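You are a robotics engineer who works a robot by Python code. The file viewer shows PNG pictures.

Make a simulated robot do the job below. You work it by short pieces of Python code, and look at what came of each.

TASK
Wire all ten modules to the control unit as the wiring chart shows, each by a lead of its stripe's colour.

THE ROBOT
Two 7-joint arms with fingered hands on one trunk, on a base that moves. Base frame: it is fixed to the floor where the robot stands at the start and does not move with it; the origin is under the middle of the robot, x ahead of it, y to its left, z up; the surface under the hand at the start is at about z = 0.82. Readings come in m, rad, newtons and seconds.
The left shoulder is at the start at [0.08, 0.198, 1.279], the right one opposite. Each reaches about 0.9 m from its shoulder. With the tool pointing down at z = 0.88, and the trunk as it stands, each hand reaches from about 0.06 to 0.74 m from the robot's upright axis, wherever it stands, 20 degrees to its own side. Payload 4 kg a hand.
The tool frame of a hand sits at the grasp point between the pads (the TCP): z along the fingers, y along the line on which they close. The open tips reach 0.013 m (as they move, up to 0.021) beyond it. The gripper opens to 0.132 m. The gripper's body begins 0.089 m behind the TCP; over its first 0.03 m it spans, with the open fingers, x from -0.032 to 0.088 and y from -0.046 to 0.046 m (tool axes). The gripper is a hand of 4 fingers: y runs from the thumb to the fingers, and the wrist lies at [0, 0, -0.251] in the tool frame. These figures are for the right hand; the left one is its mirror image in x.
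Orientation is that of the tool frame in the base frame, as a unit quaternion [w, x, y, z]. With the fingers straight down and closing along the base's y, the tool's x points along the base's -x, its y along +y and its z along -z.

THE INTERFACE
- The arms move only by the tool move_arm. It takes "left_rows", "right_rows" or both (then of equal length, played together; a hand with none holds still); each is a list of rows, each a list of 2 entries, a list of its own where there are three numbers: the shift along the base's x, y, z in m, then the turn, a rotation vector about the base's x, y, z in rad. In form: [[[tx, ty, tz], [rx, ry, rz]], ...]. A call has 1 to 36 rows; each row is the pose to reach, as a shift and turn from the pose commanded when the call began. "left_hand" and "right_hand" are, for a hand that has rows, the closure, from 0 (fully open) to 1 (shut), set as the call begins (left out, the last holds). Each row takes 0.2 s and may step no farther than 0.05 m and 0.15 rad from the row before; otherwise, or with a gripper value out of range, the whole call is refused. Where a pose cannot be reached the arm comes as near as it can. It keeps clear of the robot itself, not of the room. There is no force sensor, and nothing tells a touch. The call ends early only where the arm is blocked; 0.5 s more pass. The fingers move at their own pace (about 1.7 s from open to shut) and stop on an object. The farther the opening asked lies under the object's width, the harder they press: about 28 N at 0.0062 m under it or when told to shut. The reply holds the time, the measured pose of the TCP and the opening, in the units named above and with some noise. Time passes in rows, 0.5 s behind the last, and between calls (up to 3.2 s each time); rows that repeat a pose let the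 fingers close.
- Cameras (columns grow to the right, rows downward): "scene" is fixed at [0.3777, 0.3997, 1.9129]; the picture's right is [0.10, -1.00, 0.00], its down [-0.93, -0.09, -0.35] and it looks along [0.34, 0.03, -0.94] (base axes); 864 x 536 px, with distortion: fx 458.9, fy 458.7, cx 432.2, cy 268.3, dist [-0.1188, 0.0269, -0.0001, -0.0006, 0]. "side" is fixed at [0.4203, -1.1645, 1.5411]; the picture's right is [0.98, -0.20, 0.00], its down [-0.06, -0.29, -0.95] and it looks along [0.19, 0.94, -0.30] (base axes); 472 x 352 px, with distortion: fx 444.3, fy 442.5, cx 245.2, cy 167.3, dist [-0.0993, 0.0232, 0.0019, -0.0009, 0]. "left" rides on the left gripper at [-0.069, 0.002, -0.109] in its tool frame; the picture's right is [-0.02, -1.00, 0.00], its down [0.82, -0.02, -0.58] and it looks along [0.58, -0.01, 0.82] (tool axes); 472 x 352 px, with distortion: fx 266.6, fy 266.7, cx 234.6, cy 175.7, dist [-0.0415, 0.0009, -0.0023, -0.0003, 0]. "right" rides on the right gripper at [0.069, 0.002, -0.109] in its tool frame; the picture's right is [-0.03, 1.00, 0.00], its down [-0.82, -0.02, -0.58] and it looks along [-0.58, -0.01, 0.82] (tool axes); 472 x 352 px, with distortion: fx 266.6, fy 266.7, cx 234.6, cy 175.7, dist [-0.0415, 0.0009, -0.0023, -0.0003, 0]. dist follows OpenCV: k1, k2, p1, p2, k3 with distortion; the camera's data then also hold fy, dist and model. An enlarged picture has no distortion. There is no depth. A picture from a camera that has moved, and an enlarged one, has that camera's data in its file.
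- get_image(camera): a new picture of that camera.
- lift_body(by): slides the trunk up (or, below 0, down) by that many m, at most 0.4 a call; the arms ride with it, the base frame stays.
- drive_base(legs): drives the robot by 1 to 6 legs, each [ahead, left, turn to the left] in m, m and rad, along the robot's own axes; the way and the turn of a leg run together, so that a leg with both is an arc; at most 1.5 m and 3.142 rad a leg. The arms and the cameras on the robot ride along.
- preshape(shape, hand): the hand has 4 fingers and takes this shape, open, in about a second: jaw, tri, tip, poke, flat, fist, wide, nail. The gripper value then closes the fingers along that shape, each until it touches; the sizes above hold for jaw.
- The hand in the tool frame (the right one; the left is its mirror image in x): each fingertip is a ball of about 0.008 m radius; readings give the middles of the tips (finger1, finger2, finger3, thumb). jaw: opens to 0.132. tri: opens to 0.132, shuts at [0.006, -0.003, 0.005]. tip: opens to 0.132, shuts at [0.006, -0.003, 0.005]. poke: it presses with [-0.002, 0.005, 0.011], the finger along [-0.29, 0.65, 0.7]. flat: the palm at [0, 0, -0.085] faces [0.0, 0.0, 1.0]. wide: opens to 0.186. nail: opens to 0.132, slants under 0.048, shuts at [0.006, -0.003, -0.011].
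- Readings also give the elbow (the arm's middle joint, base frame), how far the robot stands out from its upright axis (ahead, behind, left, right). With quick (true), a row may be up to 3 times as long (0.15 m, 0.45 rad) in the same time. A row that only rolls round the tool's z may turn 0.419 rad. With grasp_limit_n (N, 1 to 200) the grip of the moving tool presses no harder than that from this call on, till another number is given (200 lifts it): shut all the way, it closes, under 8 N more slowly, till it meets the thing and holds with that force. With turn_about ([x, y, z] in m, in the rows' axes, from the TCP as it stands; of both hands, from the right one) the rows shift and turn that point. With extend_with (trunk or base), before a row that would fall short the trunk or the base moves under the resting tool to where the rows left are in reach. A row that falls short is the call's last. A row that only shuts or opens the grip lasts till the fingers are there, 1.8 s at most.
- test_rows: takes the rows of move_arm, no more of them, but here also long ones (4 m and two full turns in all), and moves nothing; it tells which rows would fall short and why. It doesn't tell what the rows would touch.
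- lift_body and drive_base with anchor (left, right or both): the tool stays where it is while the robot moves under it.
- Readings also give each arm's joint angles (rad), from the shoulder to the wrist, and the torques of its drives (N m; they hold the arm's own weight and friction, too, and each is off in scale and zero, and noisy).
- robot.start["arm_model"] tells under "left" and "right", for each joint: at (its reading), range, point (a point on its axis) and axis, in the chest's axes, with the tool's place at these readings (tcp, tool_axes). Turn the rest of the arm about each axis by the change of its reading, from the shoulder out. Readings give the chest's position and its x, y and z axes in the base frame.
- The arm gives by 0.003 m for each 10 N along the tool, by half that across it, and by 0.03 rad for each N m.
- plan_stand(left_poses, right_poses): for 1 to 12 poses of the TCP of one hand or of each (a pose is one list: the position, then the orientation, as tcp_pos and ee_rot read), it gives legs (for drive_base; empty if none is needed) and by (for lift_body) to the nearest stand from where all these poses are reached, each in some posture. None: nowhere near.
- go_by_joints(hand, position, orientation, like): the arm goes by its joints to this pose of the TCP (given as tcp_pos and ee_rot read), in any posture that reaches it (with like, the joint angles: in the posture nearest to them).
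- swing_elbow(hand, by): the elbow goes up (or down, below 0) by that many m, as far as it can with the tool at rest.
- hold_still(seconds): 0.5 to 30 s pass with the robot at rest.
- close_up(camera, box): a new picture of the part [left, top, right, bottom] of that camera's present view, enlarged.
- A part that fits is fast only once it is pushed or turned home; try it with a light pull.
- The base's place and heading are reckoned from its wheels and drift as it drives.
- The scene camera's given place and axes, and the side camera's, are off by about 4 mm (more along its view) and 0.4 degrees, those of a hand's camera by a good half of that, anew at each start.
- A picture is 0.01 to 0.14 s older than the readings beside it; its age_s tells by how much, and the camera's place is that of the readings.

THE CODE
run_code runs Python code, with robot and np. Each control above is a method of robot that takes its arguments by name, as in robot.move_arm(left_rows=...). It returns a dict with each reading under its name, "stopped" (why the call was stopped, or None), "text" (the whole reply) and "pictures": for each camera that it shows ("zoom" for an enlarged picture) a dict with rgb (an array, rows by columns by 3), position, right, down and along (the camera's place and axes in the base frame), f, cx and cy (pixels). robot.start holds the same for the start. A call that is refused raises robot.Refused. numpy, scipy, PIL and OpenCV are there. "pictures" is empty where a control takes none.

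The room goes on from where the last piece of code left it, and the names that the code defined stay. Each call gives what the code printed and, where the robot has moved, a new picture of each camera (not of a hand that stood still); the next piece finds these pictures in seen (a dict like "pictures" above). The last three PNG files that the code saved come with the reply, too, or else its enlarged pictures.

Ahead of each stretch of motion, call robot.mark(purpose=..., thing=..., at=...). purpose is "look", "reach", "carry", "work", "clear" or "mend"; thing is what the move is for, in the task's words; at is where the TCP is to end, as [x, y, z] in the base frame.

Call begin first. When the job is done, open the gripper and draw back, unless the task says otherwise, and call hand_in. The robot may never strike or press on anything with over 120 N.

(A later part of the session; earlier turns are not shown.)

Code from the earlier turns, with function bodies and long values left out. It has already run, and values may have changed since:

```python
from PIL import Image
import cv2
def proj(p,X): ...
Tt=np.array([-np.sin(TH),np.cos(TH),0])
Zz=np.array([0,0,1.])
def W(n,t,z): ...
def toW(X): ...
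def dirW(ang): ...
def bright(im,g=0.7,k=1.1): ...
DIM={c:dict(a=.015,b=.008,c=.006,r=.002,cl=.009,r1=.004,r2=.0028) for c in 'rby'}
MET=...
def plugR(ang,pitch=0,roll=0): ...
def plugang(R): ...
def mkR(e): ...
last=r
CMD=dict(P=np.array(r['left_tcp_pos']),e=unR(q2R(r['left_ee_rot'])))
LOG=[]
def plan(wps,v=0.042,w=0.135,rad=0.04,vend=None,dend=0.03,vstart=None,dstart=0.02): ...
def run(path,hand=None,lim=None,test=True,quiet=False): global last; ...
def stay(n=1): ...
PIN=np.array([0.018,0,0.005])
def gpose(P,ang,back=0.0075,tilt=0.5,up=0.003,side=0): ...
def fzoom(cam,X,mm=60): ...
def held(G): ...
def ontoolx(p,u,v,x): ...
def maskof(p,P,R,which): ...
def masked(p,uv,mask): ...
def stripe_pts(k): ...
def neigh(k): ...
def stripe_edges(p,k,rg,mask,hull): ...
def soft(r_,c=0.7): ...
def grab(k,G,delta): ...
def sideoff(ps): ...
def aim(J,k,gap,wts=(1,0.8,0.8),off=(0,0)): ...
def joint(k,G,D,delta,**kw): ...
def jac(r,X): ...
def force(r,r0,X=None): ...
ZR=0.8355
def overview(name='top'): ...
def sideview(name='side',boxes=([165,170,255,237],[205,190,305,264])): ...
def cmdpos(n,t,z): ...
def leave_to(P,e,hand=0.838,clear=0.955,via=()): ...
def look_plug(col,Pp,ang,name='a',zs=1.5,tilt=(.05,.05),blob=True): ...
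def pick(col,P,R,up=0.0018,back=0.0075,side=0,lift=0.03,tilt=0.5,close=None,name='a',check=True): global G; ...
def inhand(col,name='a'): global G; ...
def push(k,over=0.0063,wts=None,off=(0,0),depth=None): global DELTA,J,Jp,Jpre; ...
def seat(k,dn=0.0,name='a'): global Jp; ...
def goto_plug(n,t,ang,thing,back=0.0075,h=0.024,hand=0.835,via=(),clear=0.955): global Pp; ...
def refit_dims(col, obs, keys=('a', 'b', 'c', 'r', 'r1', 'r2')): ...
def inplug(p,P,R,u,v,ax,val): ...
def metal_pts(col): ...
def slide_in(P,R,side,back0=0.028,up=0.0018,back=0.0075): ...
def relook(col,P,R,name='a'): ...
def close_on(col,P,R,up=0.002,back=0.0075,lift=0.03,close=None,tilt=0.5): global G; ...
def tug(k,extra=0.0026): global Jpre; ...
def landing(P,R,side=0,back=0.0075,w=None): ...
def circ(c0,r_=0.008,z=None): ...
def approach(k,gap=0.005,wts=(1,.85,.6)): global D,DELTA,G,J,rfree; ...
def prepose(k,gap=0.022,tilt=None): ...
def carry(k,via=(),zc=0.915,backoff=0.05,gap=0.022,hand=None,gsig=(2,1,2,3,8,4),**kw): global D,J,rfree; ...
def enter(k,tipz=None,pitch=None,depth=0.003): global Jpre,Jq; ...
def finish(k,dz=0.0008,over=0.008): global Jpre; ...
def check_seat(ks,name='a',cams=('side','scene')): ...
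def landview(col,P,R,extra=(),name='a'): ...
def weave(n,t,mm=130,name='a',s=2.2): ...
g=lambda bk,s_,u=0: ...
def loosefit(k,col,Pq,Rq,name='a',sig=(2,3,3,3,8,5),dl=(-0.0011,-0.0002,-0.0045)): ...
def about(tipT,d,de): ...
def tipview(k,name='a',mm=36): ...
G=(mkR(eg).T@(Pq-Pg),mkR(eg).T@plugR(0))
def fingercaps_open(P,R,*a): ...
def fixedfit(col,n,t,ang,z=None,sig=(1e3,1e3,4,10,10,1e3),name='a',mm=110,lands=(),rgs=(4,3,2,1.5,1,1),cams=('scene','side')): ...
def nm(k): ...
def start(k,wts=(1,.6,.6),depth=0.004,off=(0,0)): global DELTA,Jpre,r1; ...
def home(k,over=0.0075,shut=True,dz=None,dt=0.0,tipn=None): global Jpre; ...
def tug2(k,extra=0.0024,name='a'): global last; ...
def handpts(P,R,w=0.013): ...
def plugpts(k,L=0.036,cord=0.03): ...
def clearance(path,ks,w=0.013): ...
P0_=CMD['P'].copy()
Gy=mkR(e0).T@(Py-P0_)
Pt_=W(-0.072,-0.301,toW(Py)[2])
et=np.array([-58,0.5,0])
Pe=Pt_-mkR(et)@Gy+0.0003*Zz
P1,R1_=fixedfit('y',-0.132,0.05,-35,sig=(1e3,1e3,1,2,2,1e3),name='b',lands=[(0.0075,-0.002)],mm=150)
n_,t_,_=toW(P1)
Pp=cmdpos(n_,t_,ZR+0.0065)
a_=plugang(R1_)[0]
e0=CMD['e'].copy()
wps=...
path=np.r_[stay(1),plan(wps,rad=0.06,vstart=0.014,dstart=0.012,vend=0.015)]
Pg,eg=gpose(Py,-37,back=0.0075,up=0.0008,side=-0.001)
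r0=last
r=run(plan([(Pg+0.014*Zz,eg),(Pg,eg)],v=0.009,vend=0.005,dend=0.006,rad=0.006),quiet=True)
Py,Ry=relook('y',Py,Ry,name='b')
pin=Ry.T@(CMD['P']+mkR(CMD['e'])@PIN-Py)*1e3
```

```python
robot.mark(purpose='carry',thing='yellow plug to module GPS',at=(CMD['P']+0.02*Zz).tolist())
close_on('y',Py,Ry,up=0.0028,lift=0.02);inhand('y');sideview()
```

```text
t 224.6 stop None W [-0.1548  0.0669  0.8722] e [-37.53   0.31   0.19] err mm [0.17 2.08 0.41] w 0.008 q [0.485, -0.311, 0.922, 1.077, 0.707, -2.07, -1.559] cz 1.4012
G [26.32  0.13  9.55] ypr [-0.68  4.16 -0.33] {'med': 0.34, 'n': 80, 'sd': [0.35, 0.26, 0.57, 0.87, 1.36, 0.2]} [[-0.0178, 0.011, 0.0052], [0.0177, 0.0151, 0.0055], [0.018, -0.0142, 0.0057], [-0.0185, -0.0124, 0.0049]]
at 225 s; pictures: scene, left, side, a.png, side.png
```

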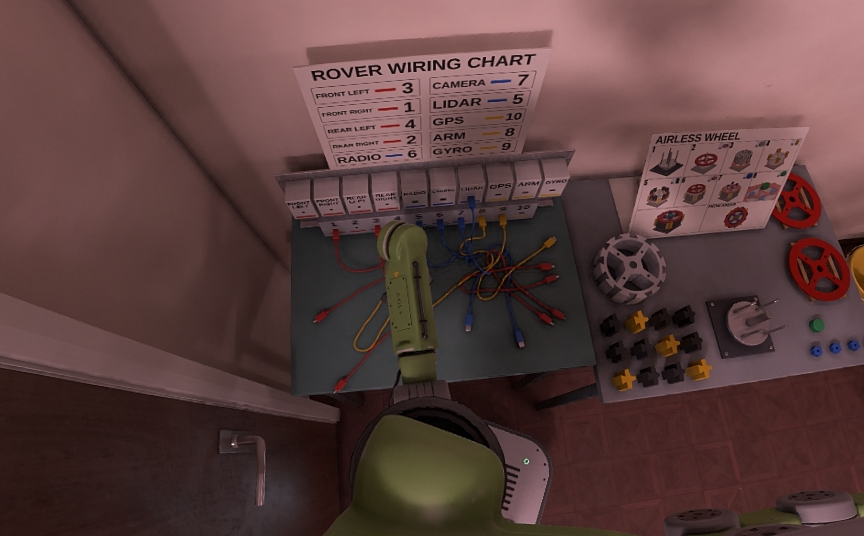

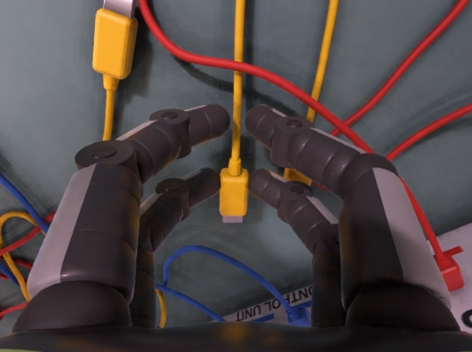

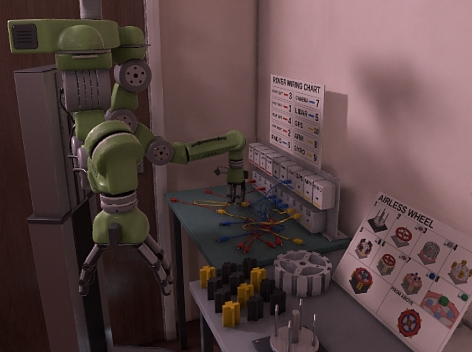

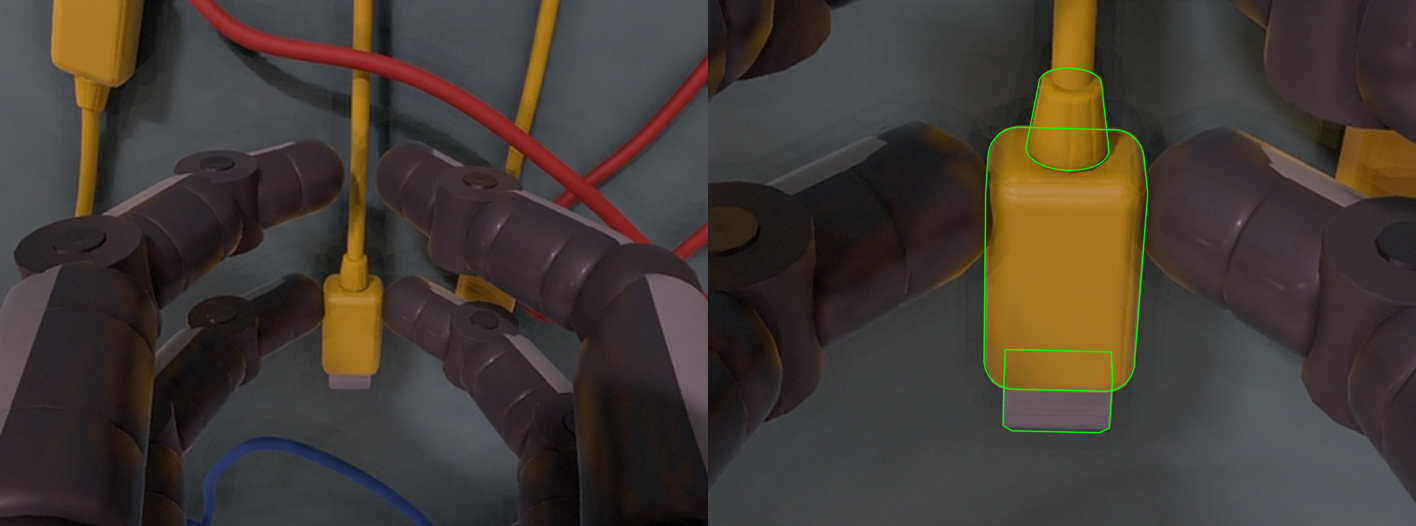

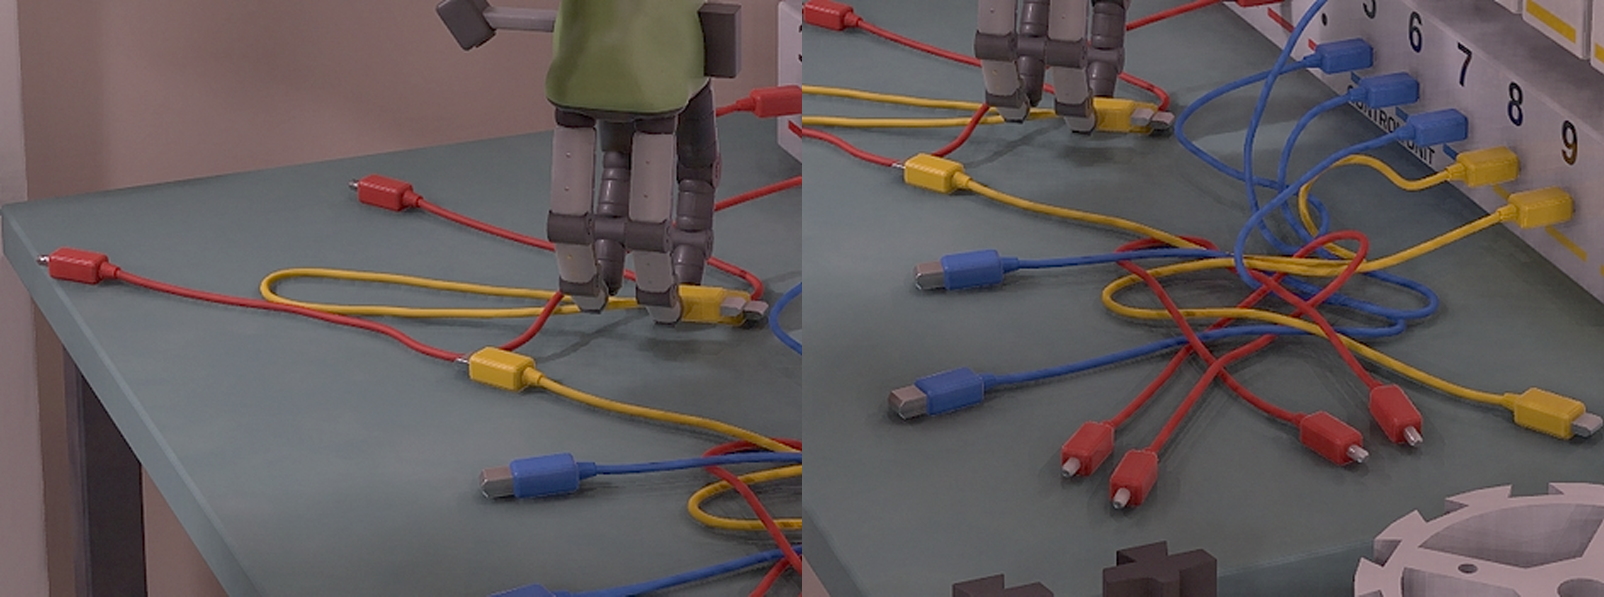

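```python
for l in LOG[-22:]:
    print(round(l['time'],1),toW(np.array(l['left_tcp_pos'])).round(4),[t[1] for t in l['left_fingertips']],[t[2] for t in l['left_fingertips']])
print(toW(CMD['P']),DIM['y'],MET['y'],DIM['r'],MET['r'])
```

```text
176.1 [-0.049  -0.0751  0.8905] [0.0175, 0.0177, -0.0182, -0.0179] [0.0049, 0.0043, 0.0056, 0.0052]
177.9 [-0.0489 -0.0748  0.8901] [0.0042, 0.0133, -0.0109, -0.0032] [0.0049, 0.0048, 0.0045, 0.0049]
179.4 [-0.043  -0.0761  0.8871] [0.0042, 0.0133, -0.0118, -0.0022] [0.0049, 0.003, 0.0049, 0.0053]
179.8 [-0.0427 -0.076   0.8873] [0.0042, 0.0133, -0.0118, -0.0022] [0.0049, 0.003, 0.0049, 0.0053]
181.2 [-0.0431 -0.0765  0.8893] [0.0042, 0.0135, -0.0118, -0.0022] [0.0049, 0.0047, 0.0049, 0.0053]
186.9 [-0.1662  0.0941  0.8835] [0.0178, 0.0193, -0.018, -0.0185] [0.0053, 0.0046, 0.0054, 0.005]
188.8 [-0.1606  0.0906  0.8574] [0.0193, 0.0193, -0.018, -0.0185] [0.0065, 0.0046, 0.0054, 0.005]
190.5 [-0.1614  0.0902  0.8857] [0.0049, 0.0131, -0.013, -0.0086] [0.0023, 0.0035, 0.0053, 0.0021]
194.9 [-0.0709 -0.0953  0.9956] [0.0112, 0.0128, -0.014, -0.0118] [0.0051, 0.0057, 0.0061, 0.0052]
197.0 [-0.0447 -0.0939  0.9938] [0.0112, 0.0139, -0.0126, -0.0118] [0.0051, 0.0063, 0.0049, 0.0052]
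199.6 [-0.0336 -0.0939  0.9951] [0.0045, 0.0117, -0.0126, -0.0053] [0.0042, 0.005, 0.0049, 0.0049]
200.8 [-0.0352 -0.0941  0.9951] [0.0045, 0.0117, -0.0126, -0.0053] [0.0042, 0.005, 0.0049, 0.0049]
204.8 [-0.0559 -0.1294  0.8865] [0.0171, 0.0174, -0.0185, -0.0174] [0.0051, 0.0053, 0.0048, 0.0048]
205.6 [-0.0466 -0.1299  0.8861] [0.0171, 0.0174, -0.0185, -0.0174] [0.0051, 0.0053, 0.0048, 0.0048]
207.8 [-0.0454 -0.1292  0.8847] [0.0051, 0.0134, -0.0115, -0.0043] [0.0056, 0.0057, 0.0042, 0.0057]
209.1 [-0.0469 -0.13    0.886 ] [0.0051, 0.0134, -0.0115, -0.0032] [0.0056, 0.0057, 0.0042, 0.0063]
212.9 [-0.0774 -0.2286  0.8784] [0.0183, 0.0192, -0.019, -0.019] [0.0048, 0.0059, 0.0048, 0.0053]
214.6 [-0.0785 -0.2292  0.8541] [0.0177, 0.0177, -0.019, -0.019] [0.005, 0.0047, 0.0048, 0.0053]
216.9 [-0.0843 -0.2792  0.8551] [0.0087, 0.0149, -0.014, -0.0095] [0.0043, 0.0058, 0.0067, 0.0042]
221.4 [-0.155   0.0674  0.8783] [0.0177, 0.0193, -0.0196, -0.0181] [0.0063, 0.0049, 0.0045, 0.0048]
223.1 [-0.156   0.0667  0.8544] [0.018, 0.0193, -0.0175, -0.0181] [0.005, 0.0049, 0.0063, 0.0048]
224.6 [-0.1548  0.0669  0.8722] [0.011, 0.0151, -0.0142, -0.0124] [0.0052, 0.0055, 0.0057, 0.0049]
[-0.155   0.0648  0.8718] {'a': np.float64(0.013813688948631836), 'b': np.float64(0.00806267951910096), 'c': np.float64(0.006380721771549057), 'r': np.float64(0.003157094474460696), 'cl': 0.0075, 'r1': np.float64(0.004154600858458671), 'r2': np.float64(0.0030394927607281116)} {'l': 0.0087, 'w': 0.0059, 'h': 0.0024, 'ch': 0.0018, 'cv': 0.0012} {'a': np.float64(0.01385656459178612), 'b': np.float64(0.0068689636971274925), 'c': np.float64(0.006201857095302306), 'r': np.float64(0.002872037896676958), 'cl': 0.0075, 'r1': np.float64(0.004284646001761847), 'r2': np.float64(0.0030581370886787035)} {'l': 0.0092, 'w':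 0.0025, 'h': 0.0025, 'ch': 0.002}
at 225 s; pictures: none, as the robot has not moved
```

```python
e0=CMD['e'].copy();Pd=CMD['P']+0.012*dirW(e0[0]-90)+0.004*dirW(e0[0]);Pd[2]=0.8492;r0=last
robot.mark(purpose='mend',thing='deeper grip on the yellow plug',at=Pd.tolist())
r=run(plan([(Pd+0.008*Zz,e0),(Pd,e0)],v=0.009,vend=0.005,dend=0.006,rad=0.005));print(force(r,r0,Pd))
r=run(stay(1),hand=0.875);print(force(r,r0,Pd))
Py,Ry=relook('y',held((G[0]-[0,0,0.0025],G[1]))[0],plugR(e0[0]))
```

```text
t 226.5 stop None W [-0.1589  0.0553  0.8535] e [-37.64   0.48   0.47] err mm [0.21 2.41 4.3 ] w 0.0087 q [0.452, -0.302, 0.878, 1.068, 0.663, -2.0, -1.567] cz 1.4006
(array([  2.2,  -2.4, -10.9]), 1.7)
t 227.4 stop None W [-0.1602  0.0548  0.8538] e [-37.53   0.31   0.19] err mm [-1.11  1.96  4.6 ] w 0.0206 q [0.452, -0.3, 0.876, 1.065, 0.663, -1.998, -1.566] cz 1.4006
(array([ 1.7, -1.2, -8.7]), 1.5)
pinch in plug [-9.04  0.02  3.95] [-0.1375  0.0361  0.8409] [-38.6   3.3  -0. ] {'med': 0.4, 'n': 136, 'sd': [0.22, 0.16, 0.34, 0.28, 0.73, 0.14]}
at 227 s; pictures: scene, left, side, a.png
```

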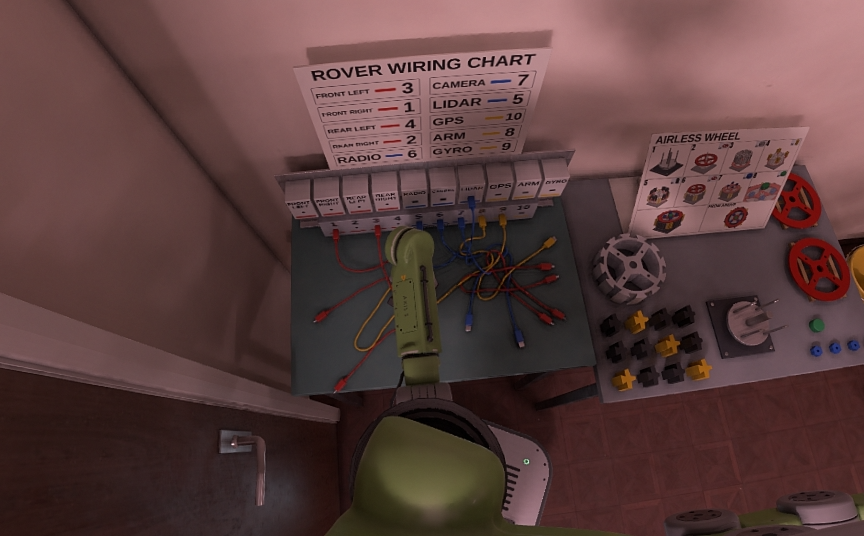

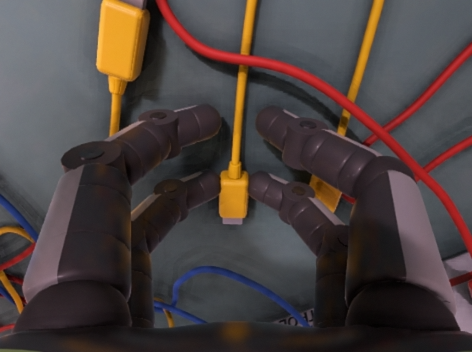

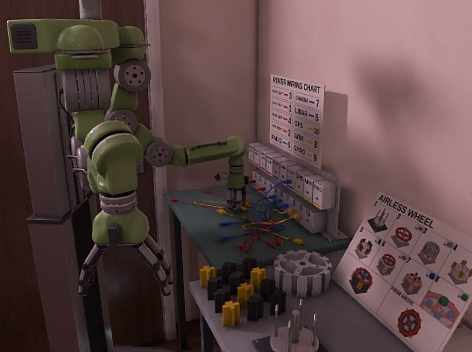

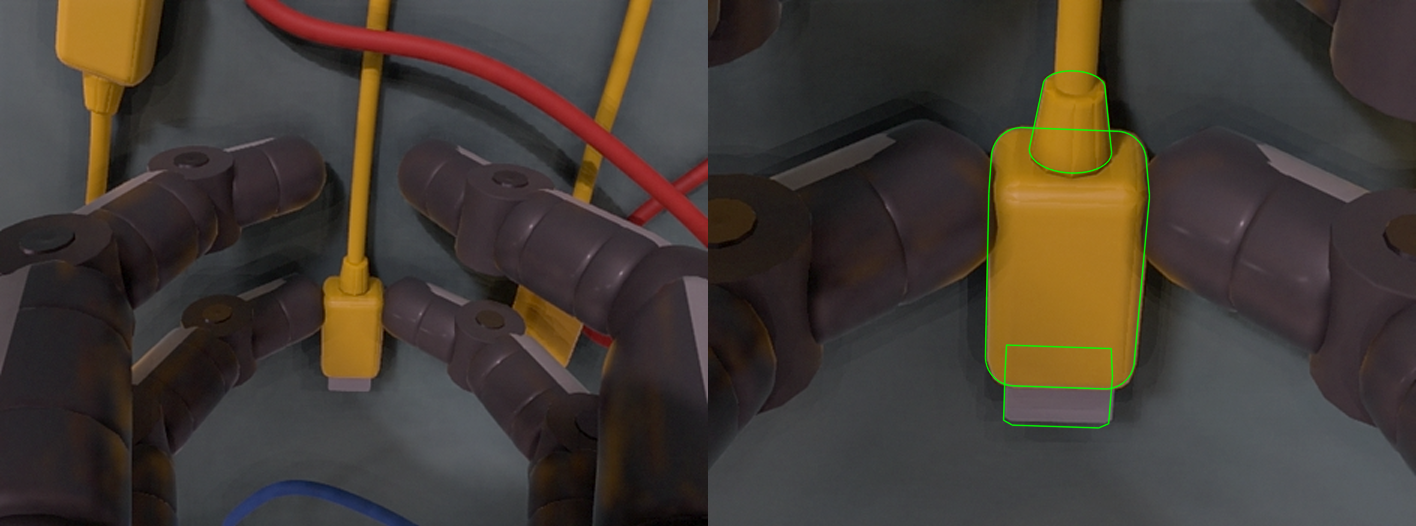

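```python
print(LOG[-2]['left_fingertips'],LOG[-1]['left_fingertips'])
X=CMD['P']+mkR(CMD['e'])@PIN-0.003*Zz
p=fzoom('side',X-0.012*dirW(-37),40);u=proj(p,X-0.012*dirW(-37))[0];im=bright(p['rgb'],.7);x0,y0=int(u[0]-110),int(u[1]-80)
Image.fromarray(cv2.resize(im[max(y0,0):y0+160,max(x0,0):x0+220],None,fx=6,fy=6,interpolation=cv2.INTER_CUBIC)).save('a.png')
```

```text
[[-0.018, 0.0125, 0.0053], [0.0176, 0.014, 0.0045], [0.0182, -0.0136, 0.0064], [-0.0185, -0.0124, 0.0049]] [[-0.0189, 0.0149, 0.0042], [0.0178, 0.0136, 0.0042], [0.0183, -0.0139, 0.0045], [-0.0183, -0.0165, 0.0042]]
at 227 s; pictures: a.png
```

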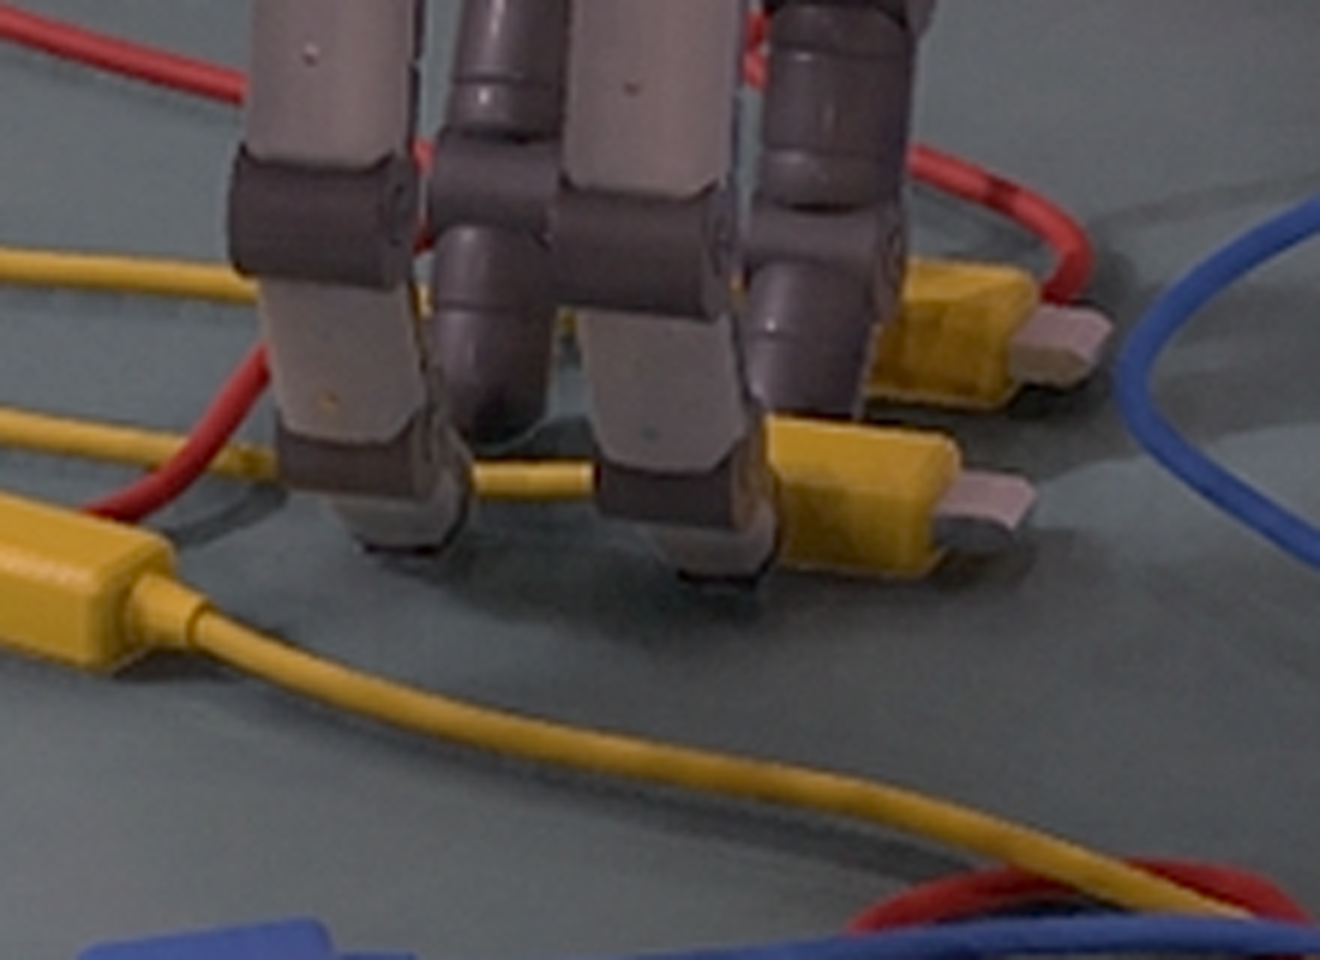

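```python
Pd=CMD['P']+0.0022*Zz+0.001*dirW(e0[0]);G=(np.array([0.026,0,0.0085]),mkR(e0).T@plugR(e0[0]))
robot.mark(purpose='carry',thing='yellow plug to module GPS',at=(Pd+0.02*Zz).tolist())
r=run(np.r_[np.tile(np.r_[Pd,e0],(4,1)),[np.r_[Pd+0.02*u*Zz,e0] for u in (0.3,0.75,1)]],hand=1.0);inhand('y')
```

```text
t 229.3 stop None W [-0.1595  0.054   0.872 ] e [-37.41   0.31   0.19] err mm [-1.25  1.73  0.6 ] w 0.0144 q [0.452, -0.33, 0.934, 1.084, 0.705, -2.07, -1.527] cz 1.4012
G [27.21  0.35  7.8 ] ypr [-0.79  3.71 -0.6 ] {'med': 0.16, 'n': 79, 'sd': [0.31, 0.23, 0.49, 0.89, 1.13, 0.2]} [[-0.0176, 0.0016, -0.0007], [0.0179, 0.0126, 0.0047], [0.0186, -0.012, 0.0043], [-0.018, -0.0067, 0.0013]]
at 230 s; pictures: scene, left, side, a.png
```

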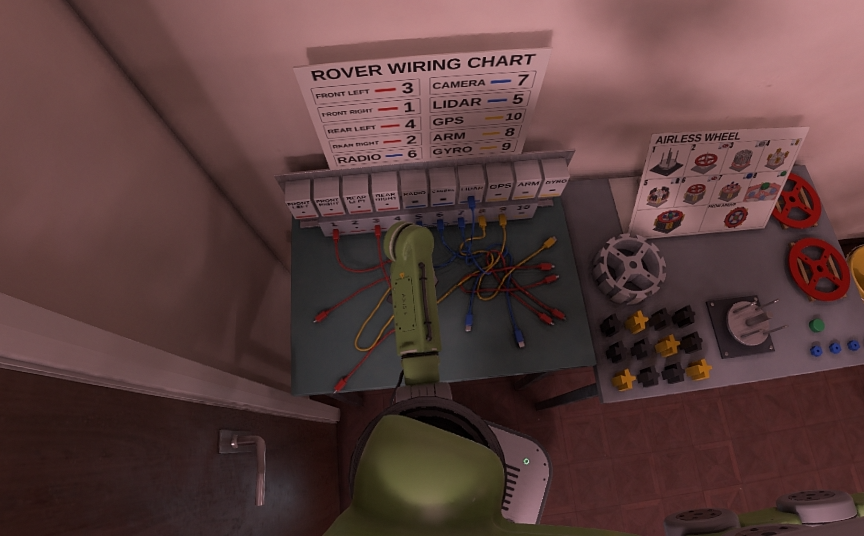

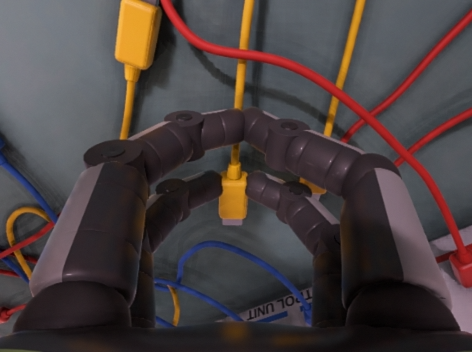

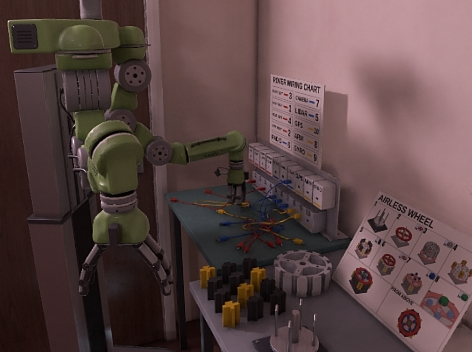

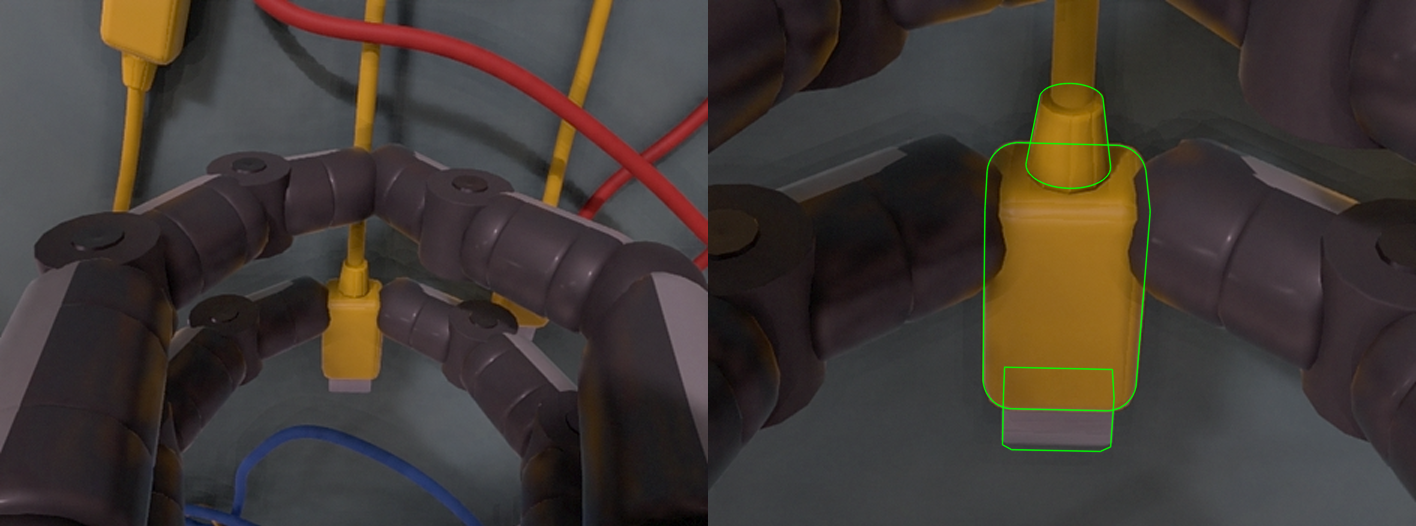

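```python
robot.mark(purpose='carry',thing='yellow plug to module GPS',at=prepose('GPS')[0].tolist())
path=plan([(W(-0.185,0.01,0.915),[-55,.5,0]),(W(-0.21,-0.07,0.975),[-50,.5,0])],v=0.03,rad=0.05);print(len(path))
r=run(path,hand=0.945);print(r['left_fingertips']);sideview(boxes=([165,160,265,234],[205,180,305,254]));ps=overview()
```

```text
8
t 232.4 stop None W [-0.2103 -0.069   0.9757] e [-50.08   0.76  -0.1 ] err mm [-0.27  1.02  0.7 ] w 0.014 q [0.098, -0.562, 1.285, 1.197, 0.963, -2.461, -1.134] cz 1.4012
[[-0.0176, 0.0016, -0.0007], [0.0179, 0.0126, 0.0047], [0.0186, -0.012, 0.0043], [-0.018, -0.0067, 0.0013]]
at 234 s; pictures: scene, left, side, side.png, top.png
```

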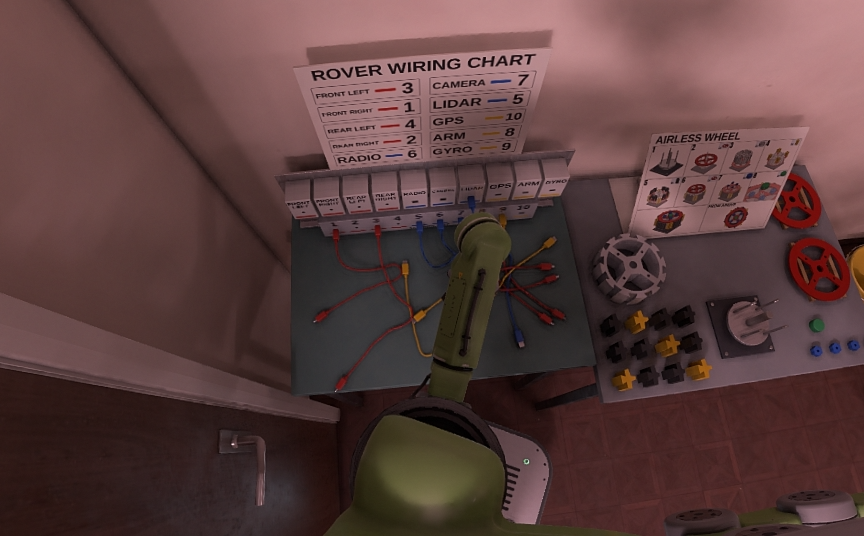

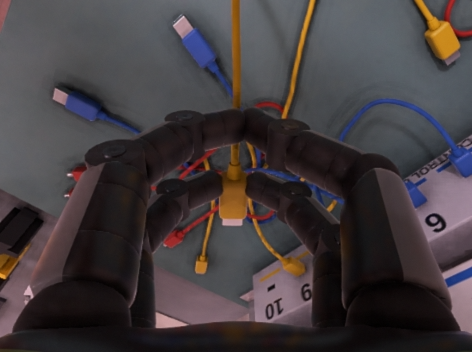

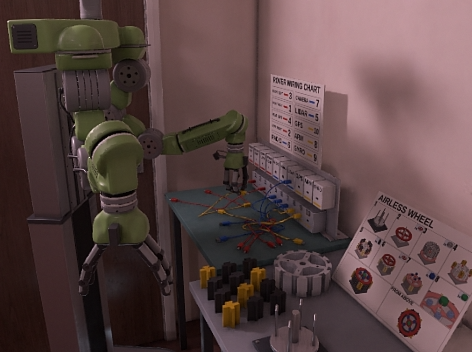

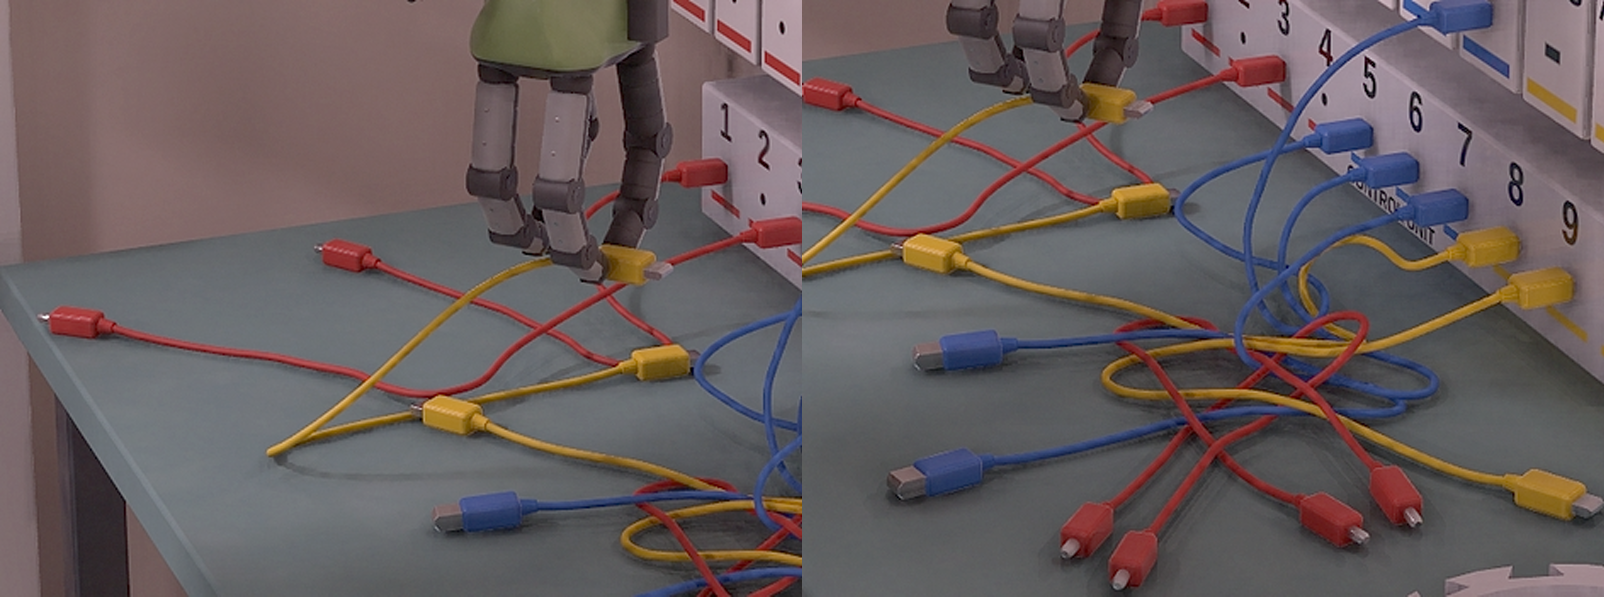

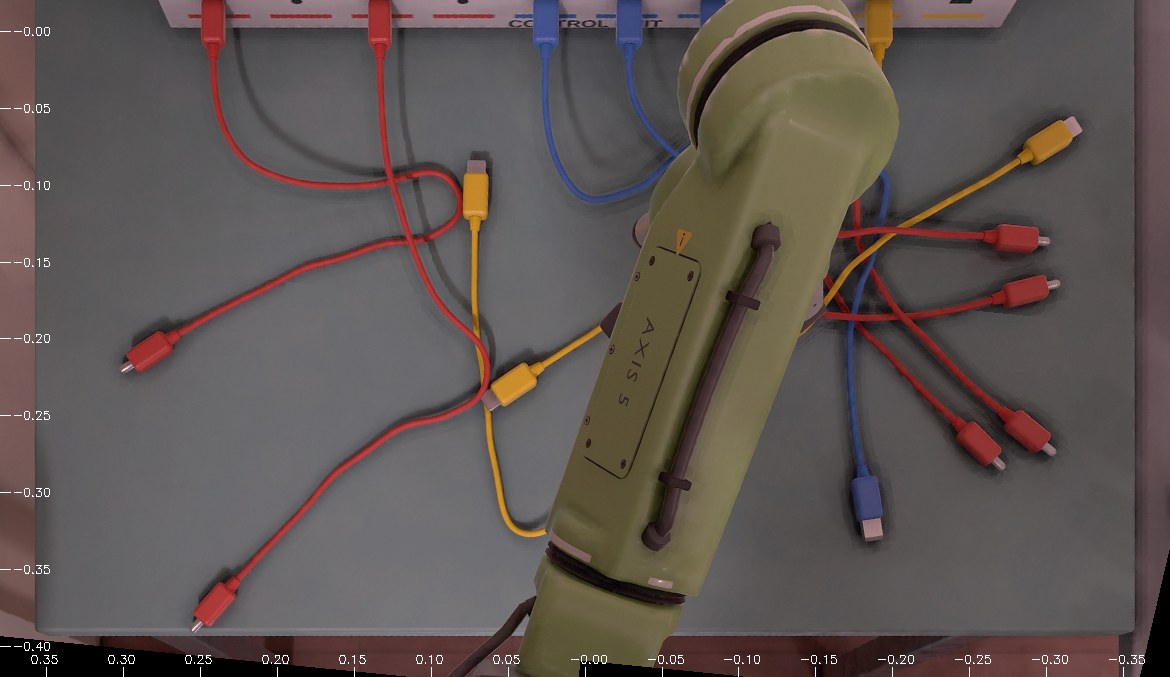

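```python
carry('GPS',via=[(W(-0.2,-0.11,1.05),[-35,.5,0])],backoff=0.05,zc=1.01,gsig=(1.5,.7,1,2,6,3),v=0.03); sideview(boxes=([165,160,265,234],[205,180,305,254]));ps=overview()
```

```text
13 rows
t 236.9 stop None W [-0.0719 -0.158   0.9961] e [ 0.65 -0.95  0.79] err mm [-1.33  1.82 -1.01] w 0.014 q [0.023, 0.237, 1.066, 0.454, 0.785, -2.22, -0.346] cz 1.401
[[-0.0176, 0.0016, -0.0007], [0.0179, 0.0126, 0.0047], [0.0181, -0.0128, 0.0029], [-0.018, -0.0067, 0.0013]]
tip-socket mm [-22.21   0.84   0.81] sd [0.22 0.14 0.28] plug ypr [-0.05 -0.01  0.02] sd(r,p,y) [0.86 0.65 0.16]
  delta [-0.02  0.45 -3.49] drot [ 0.01 -0.06 -0.01] G [26.17  0.22  6.18] dG [-1.04 -0.12 -1.62  0.03  2.27 -0.  ] bias [-0.64  0.45 -0.01] res [(76, 0.35), (19, 0.31), (28, 0.21), (2, 0.17)]
at 241 s; pictures: scene, left, side, a.png, side.png, top.png
```

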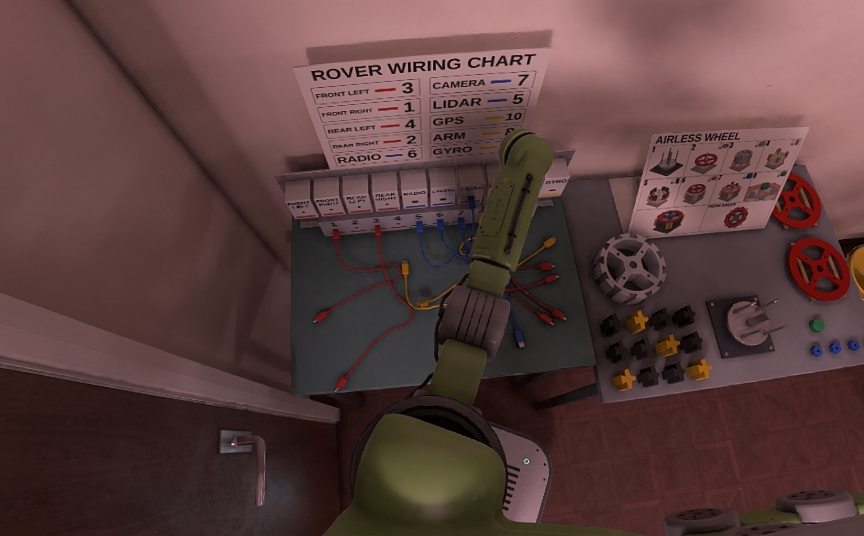

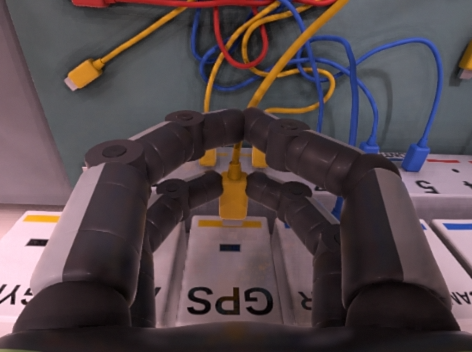

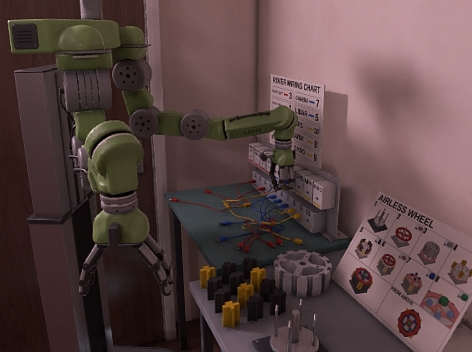

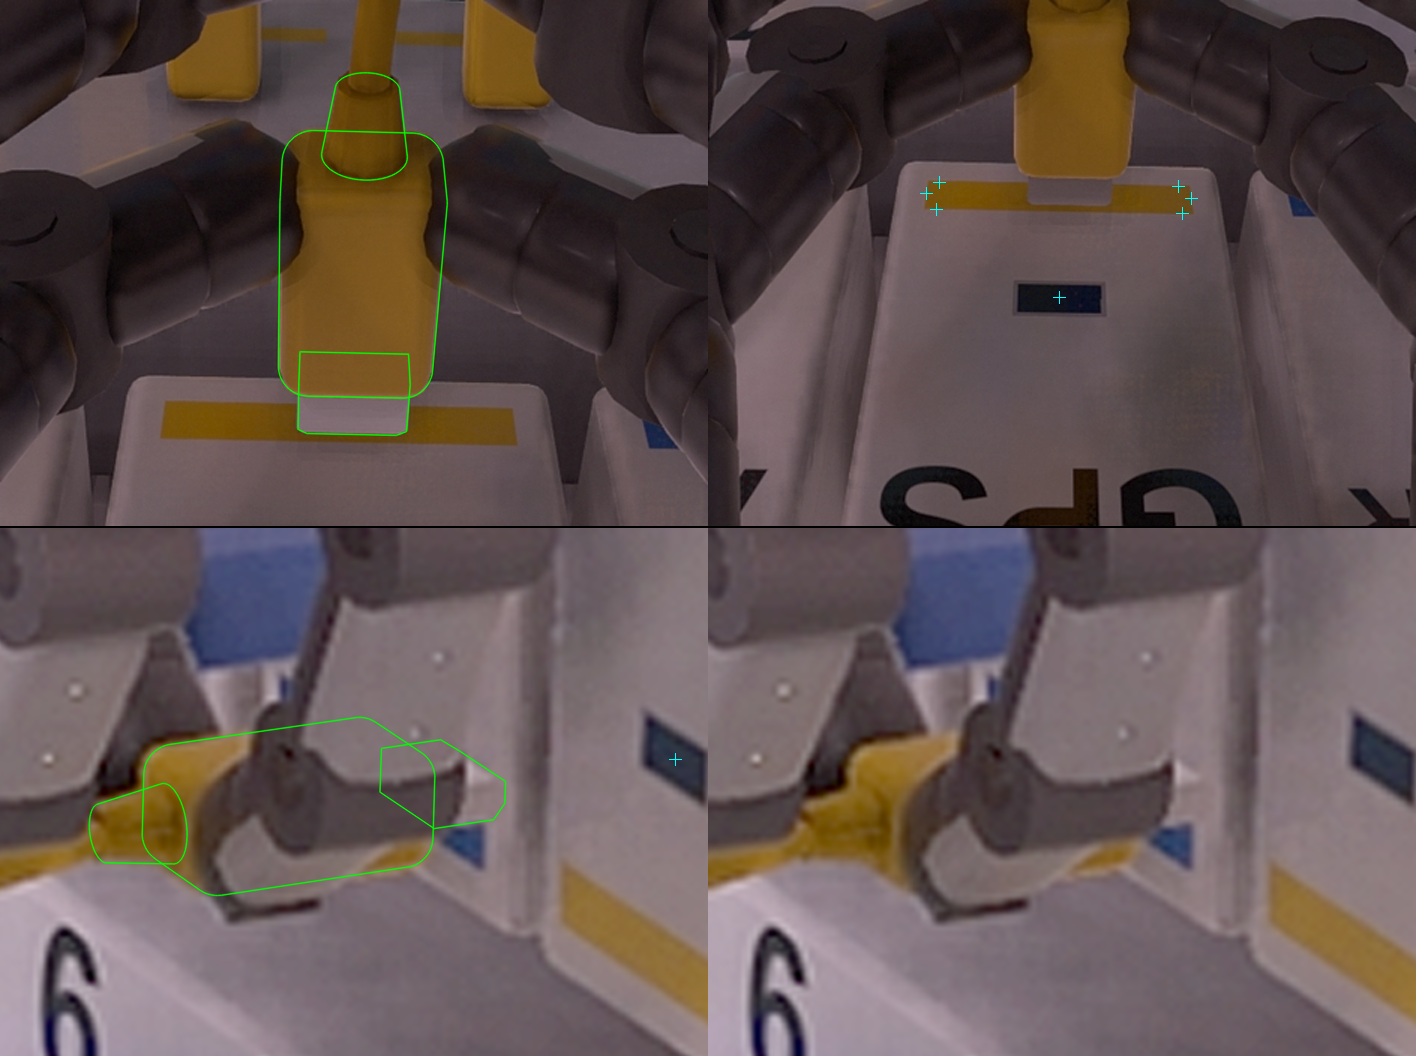

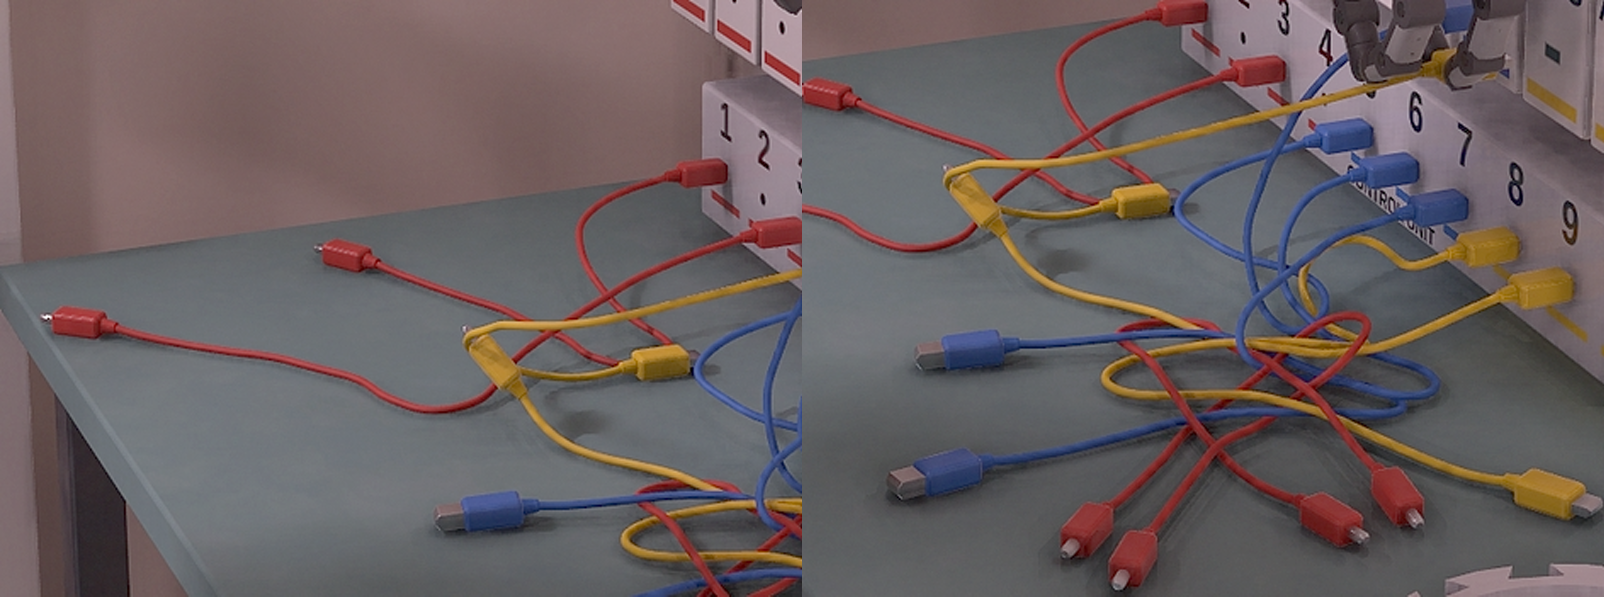

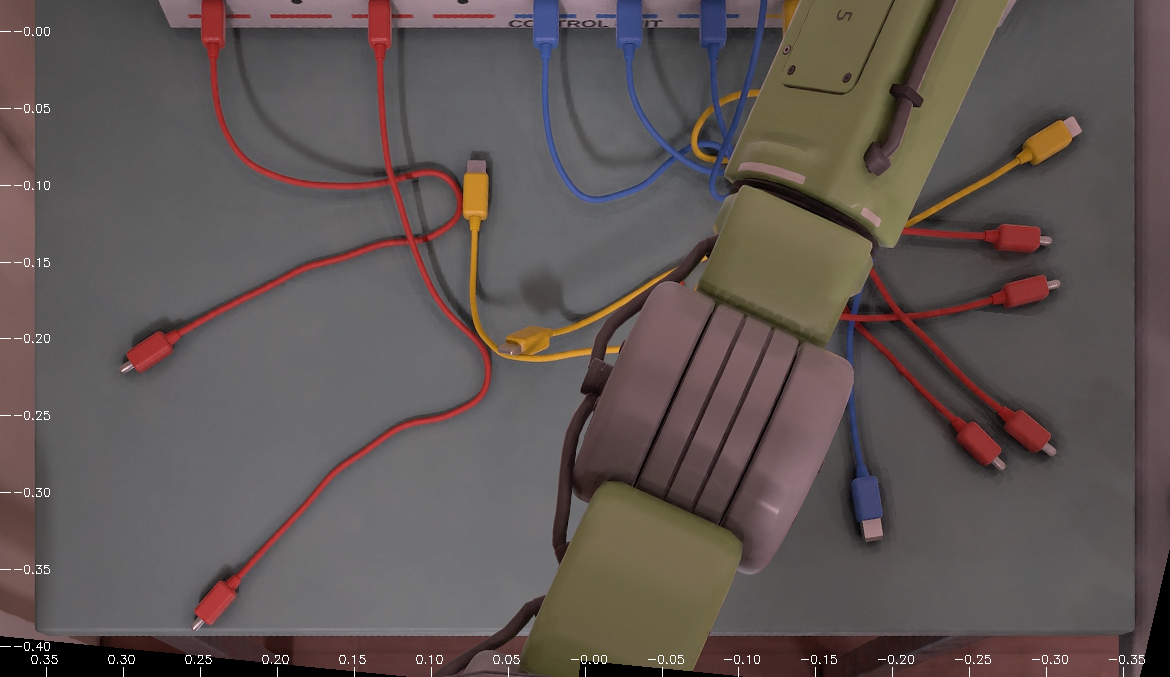

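```python
start('GPS',wts=(1,0.5,0.6),depth=0.0035)
```

```text
t 242.6 stop None W [-0.0454 -0.1596  0.997 ] e [ 0.65 -0.95  0.79] err mm [-0.54  1.08  0.71] w 0.0139 q [0.038, 0.379, 0.939, 0.407, 0.75, -2.166, -0.394] cz 1.4004
start (array([ 3. , -0.7,  0.1]), 3.4) [0.0016, 0.0117, -0.0128, -0.0067]
tip-socket mm [2.6  0.29 0.2 ] sd [0.32 0.44 0.35] plug ypr [0.16 1.08 0.01] sd(r,p,y) [0.72 0.67 0.17]
  delta [-0.76  0.54 -3.51] drot [ 0.03 -0.01 -0.04] G [26.03  0.06  6.36] dG [ 0.04 -0.16  0.18 -0.03 -1.14  0.2 ] bias [-0.83  0.47  0.14] res [(79, 0.45), (17, 0.38), (2, 0.55)]
at 245 s; pictures: scene, left, side, b.png, a.png
```

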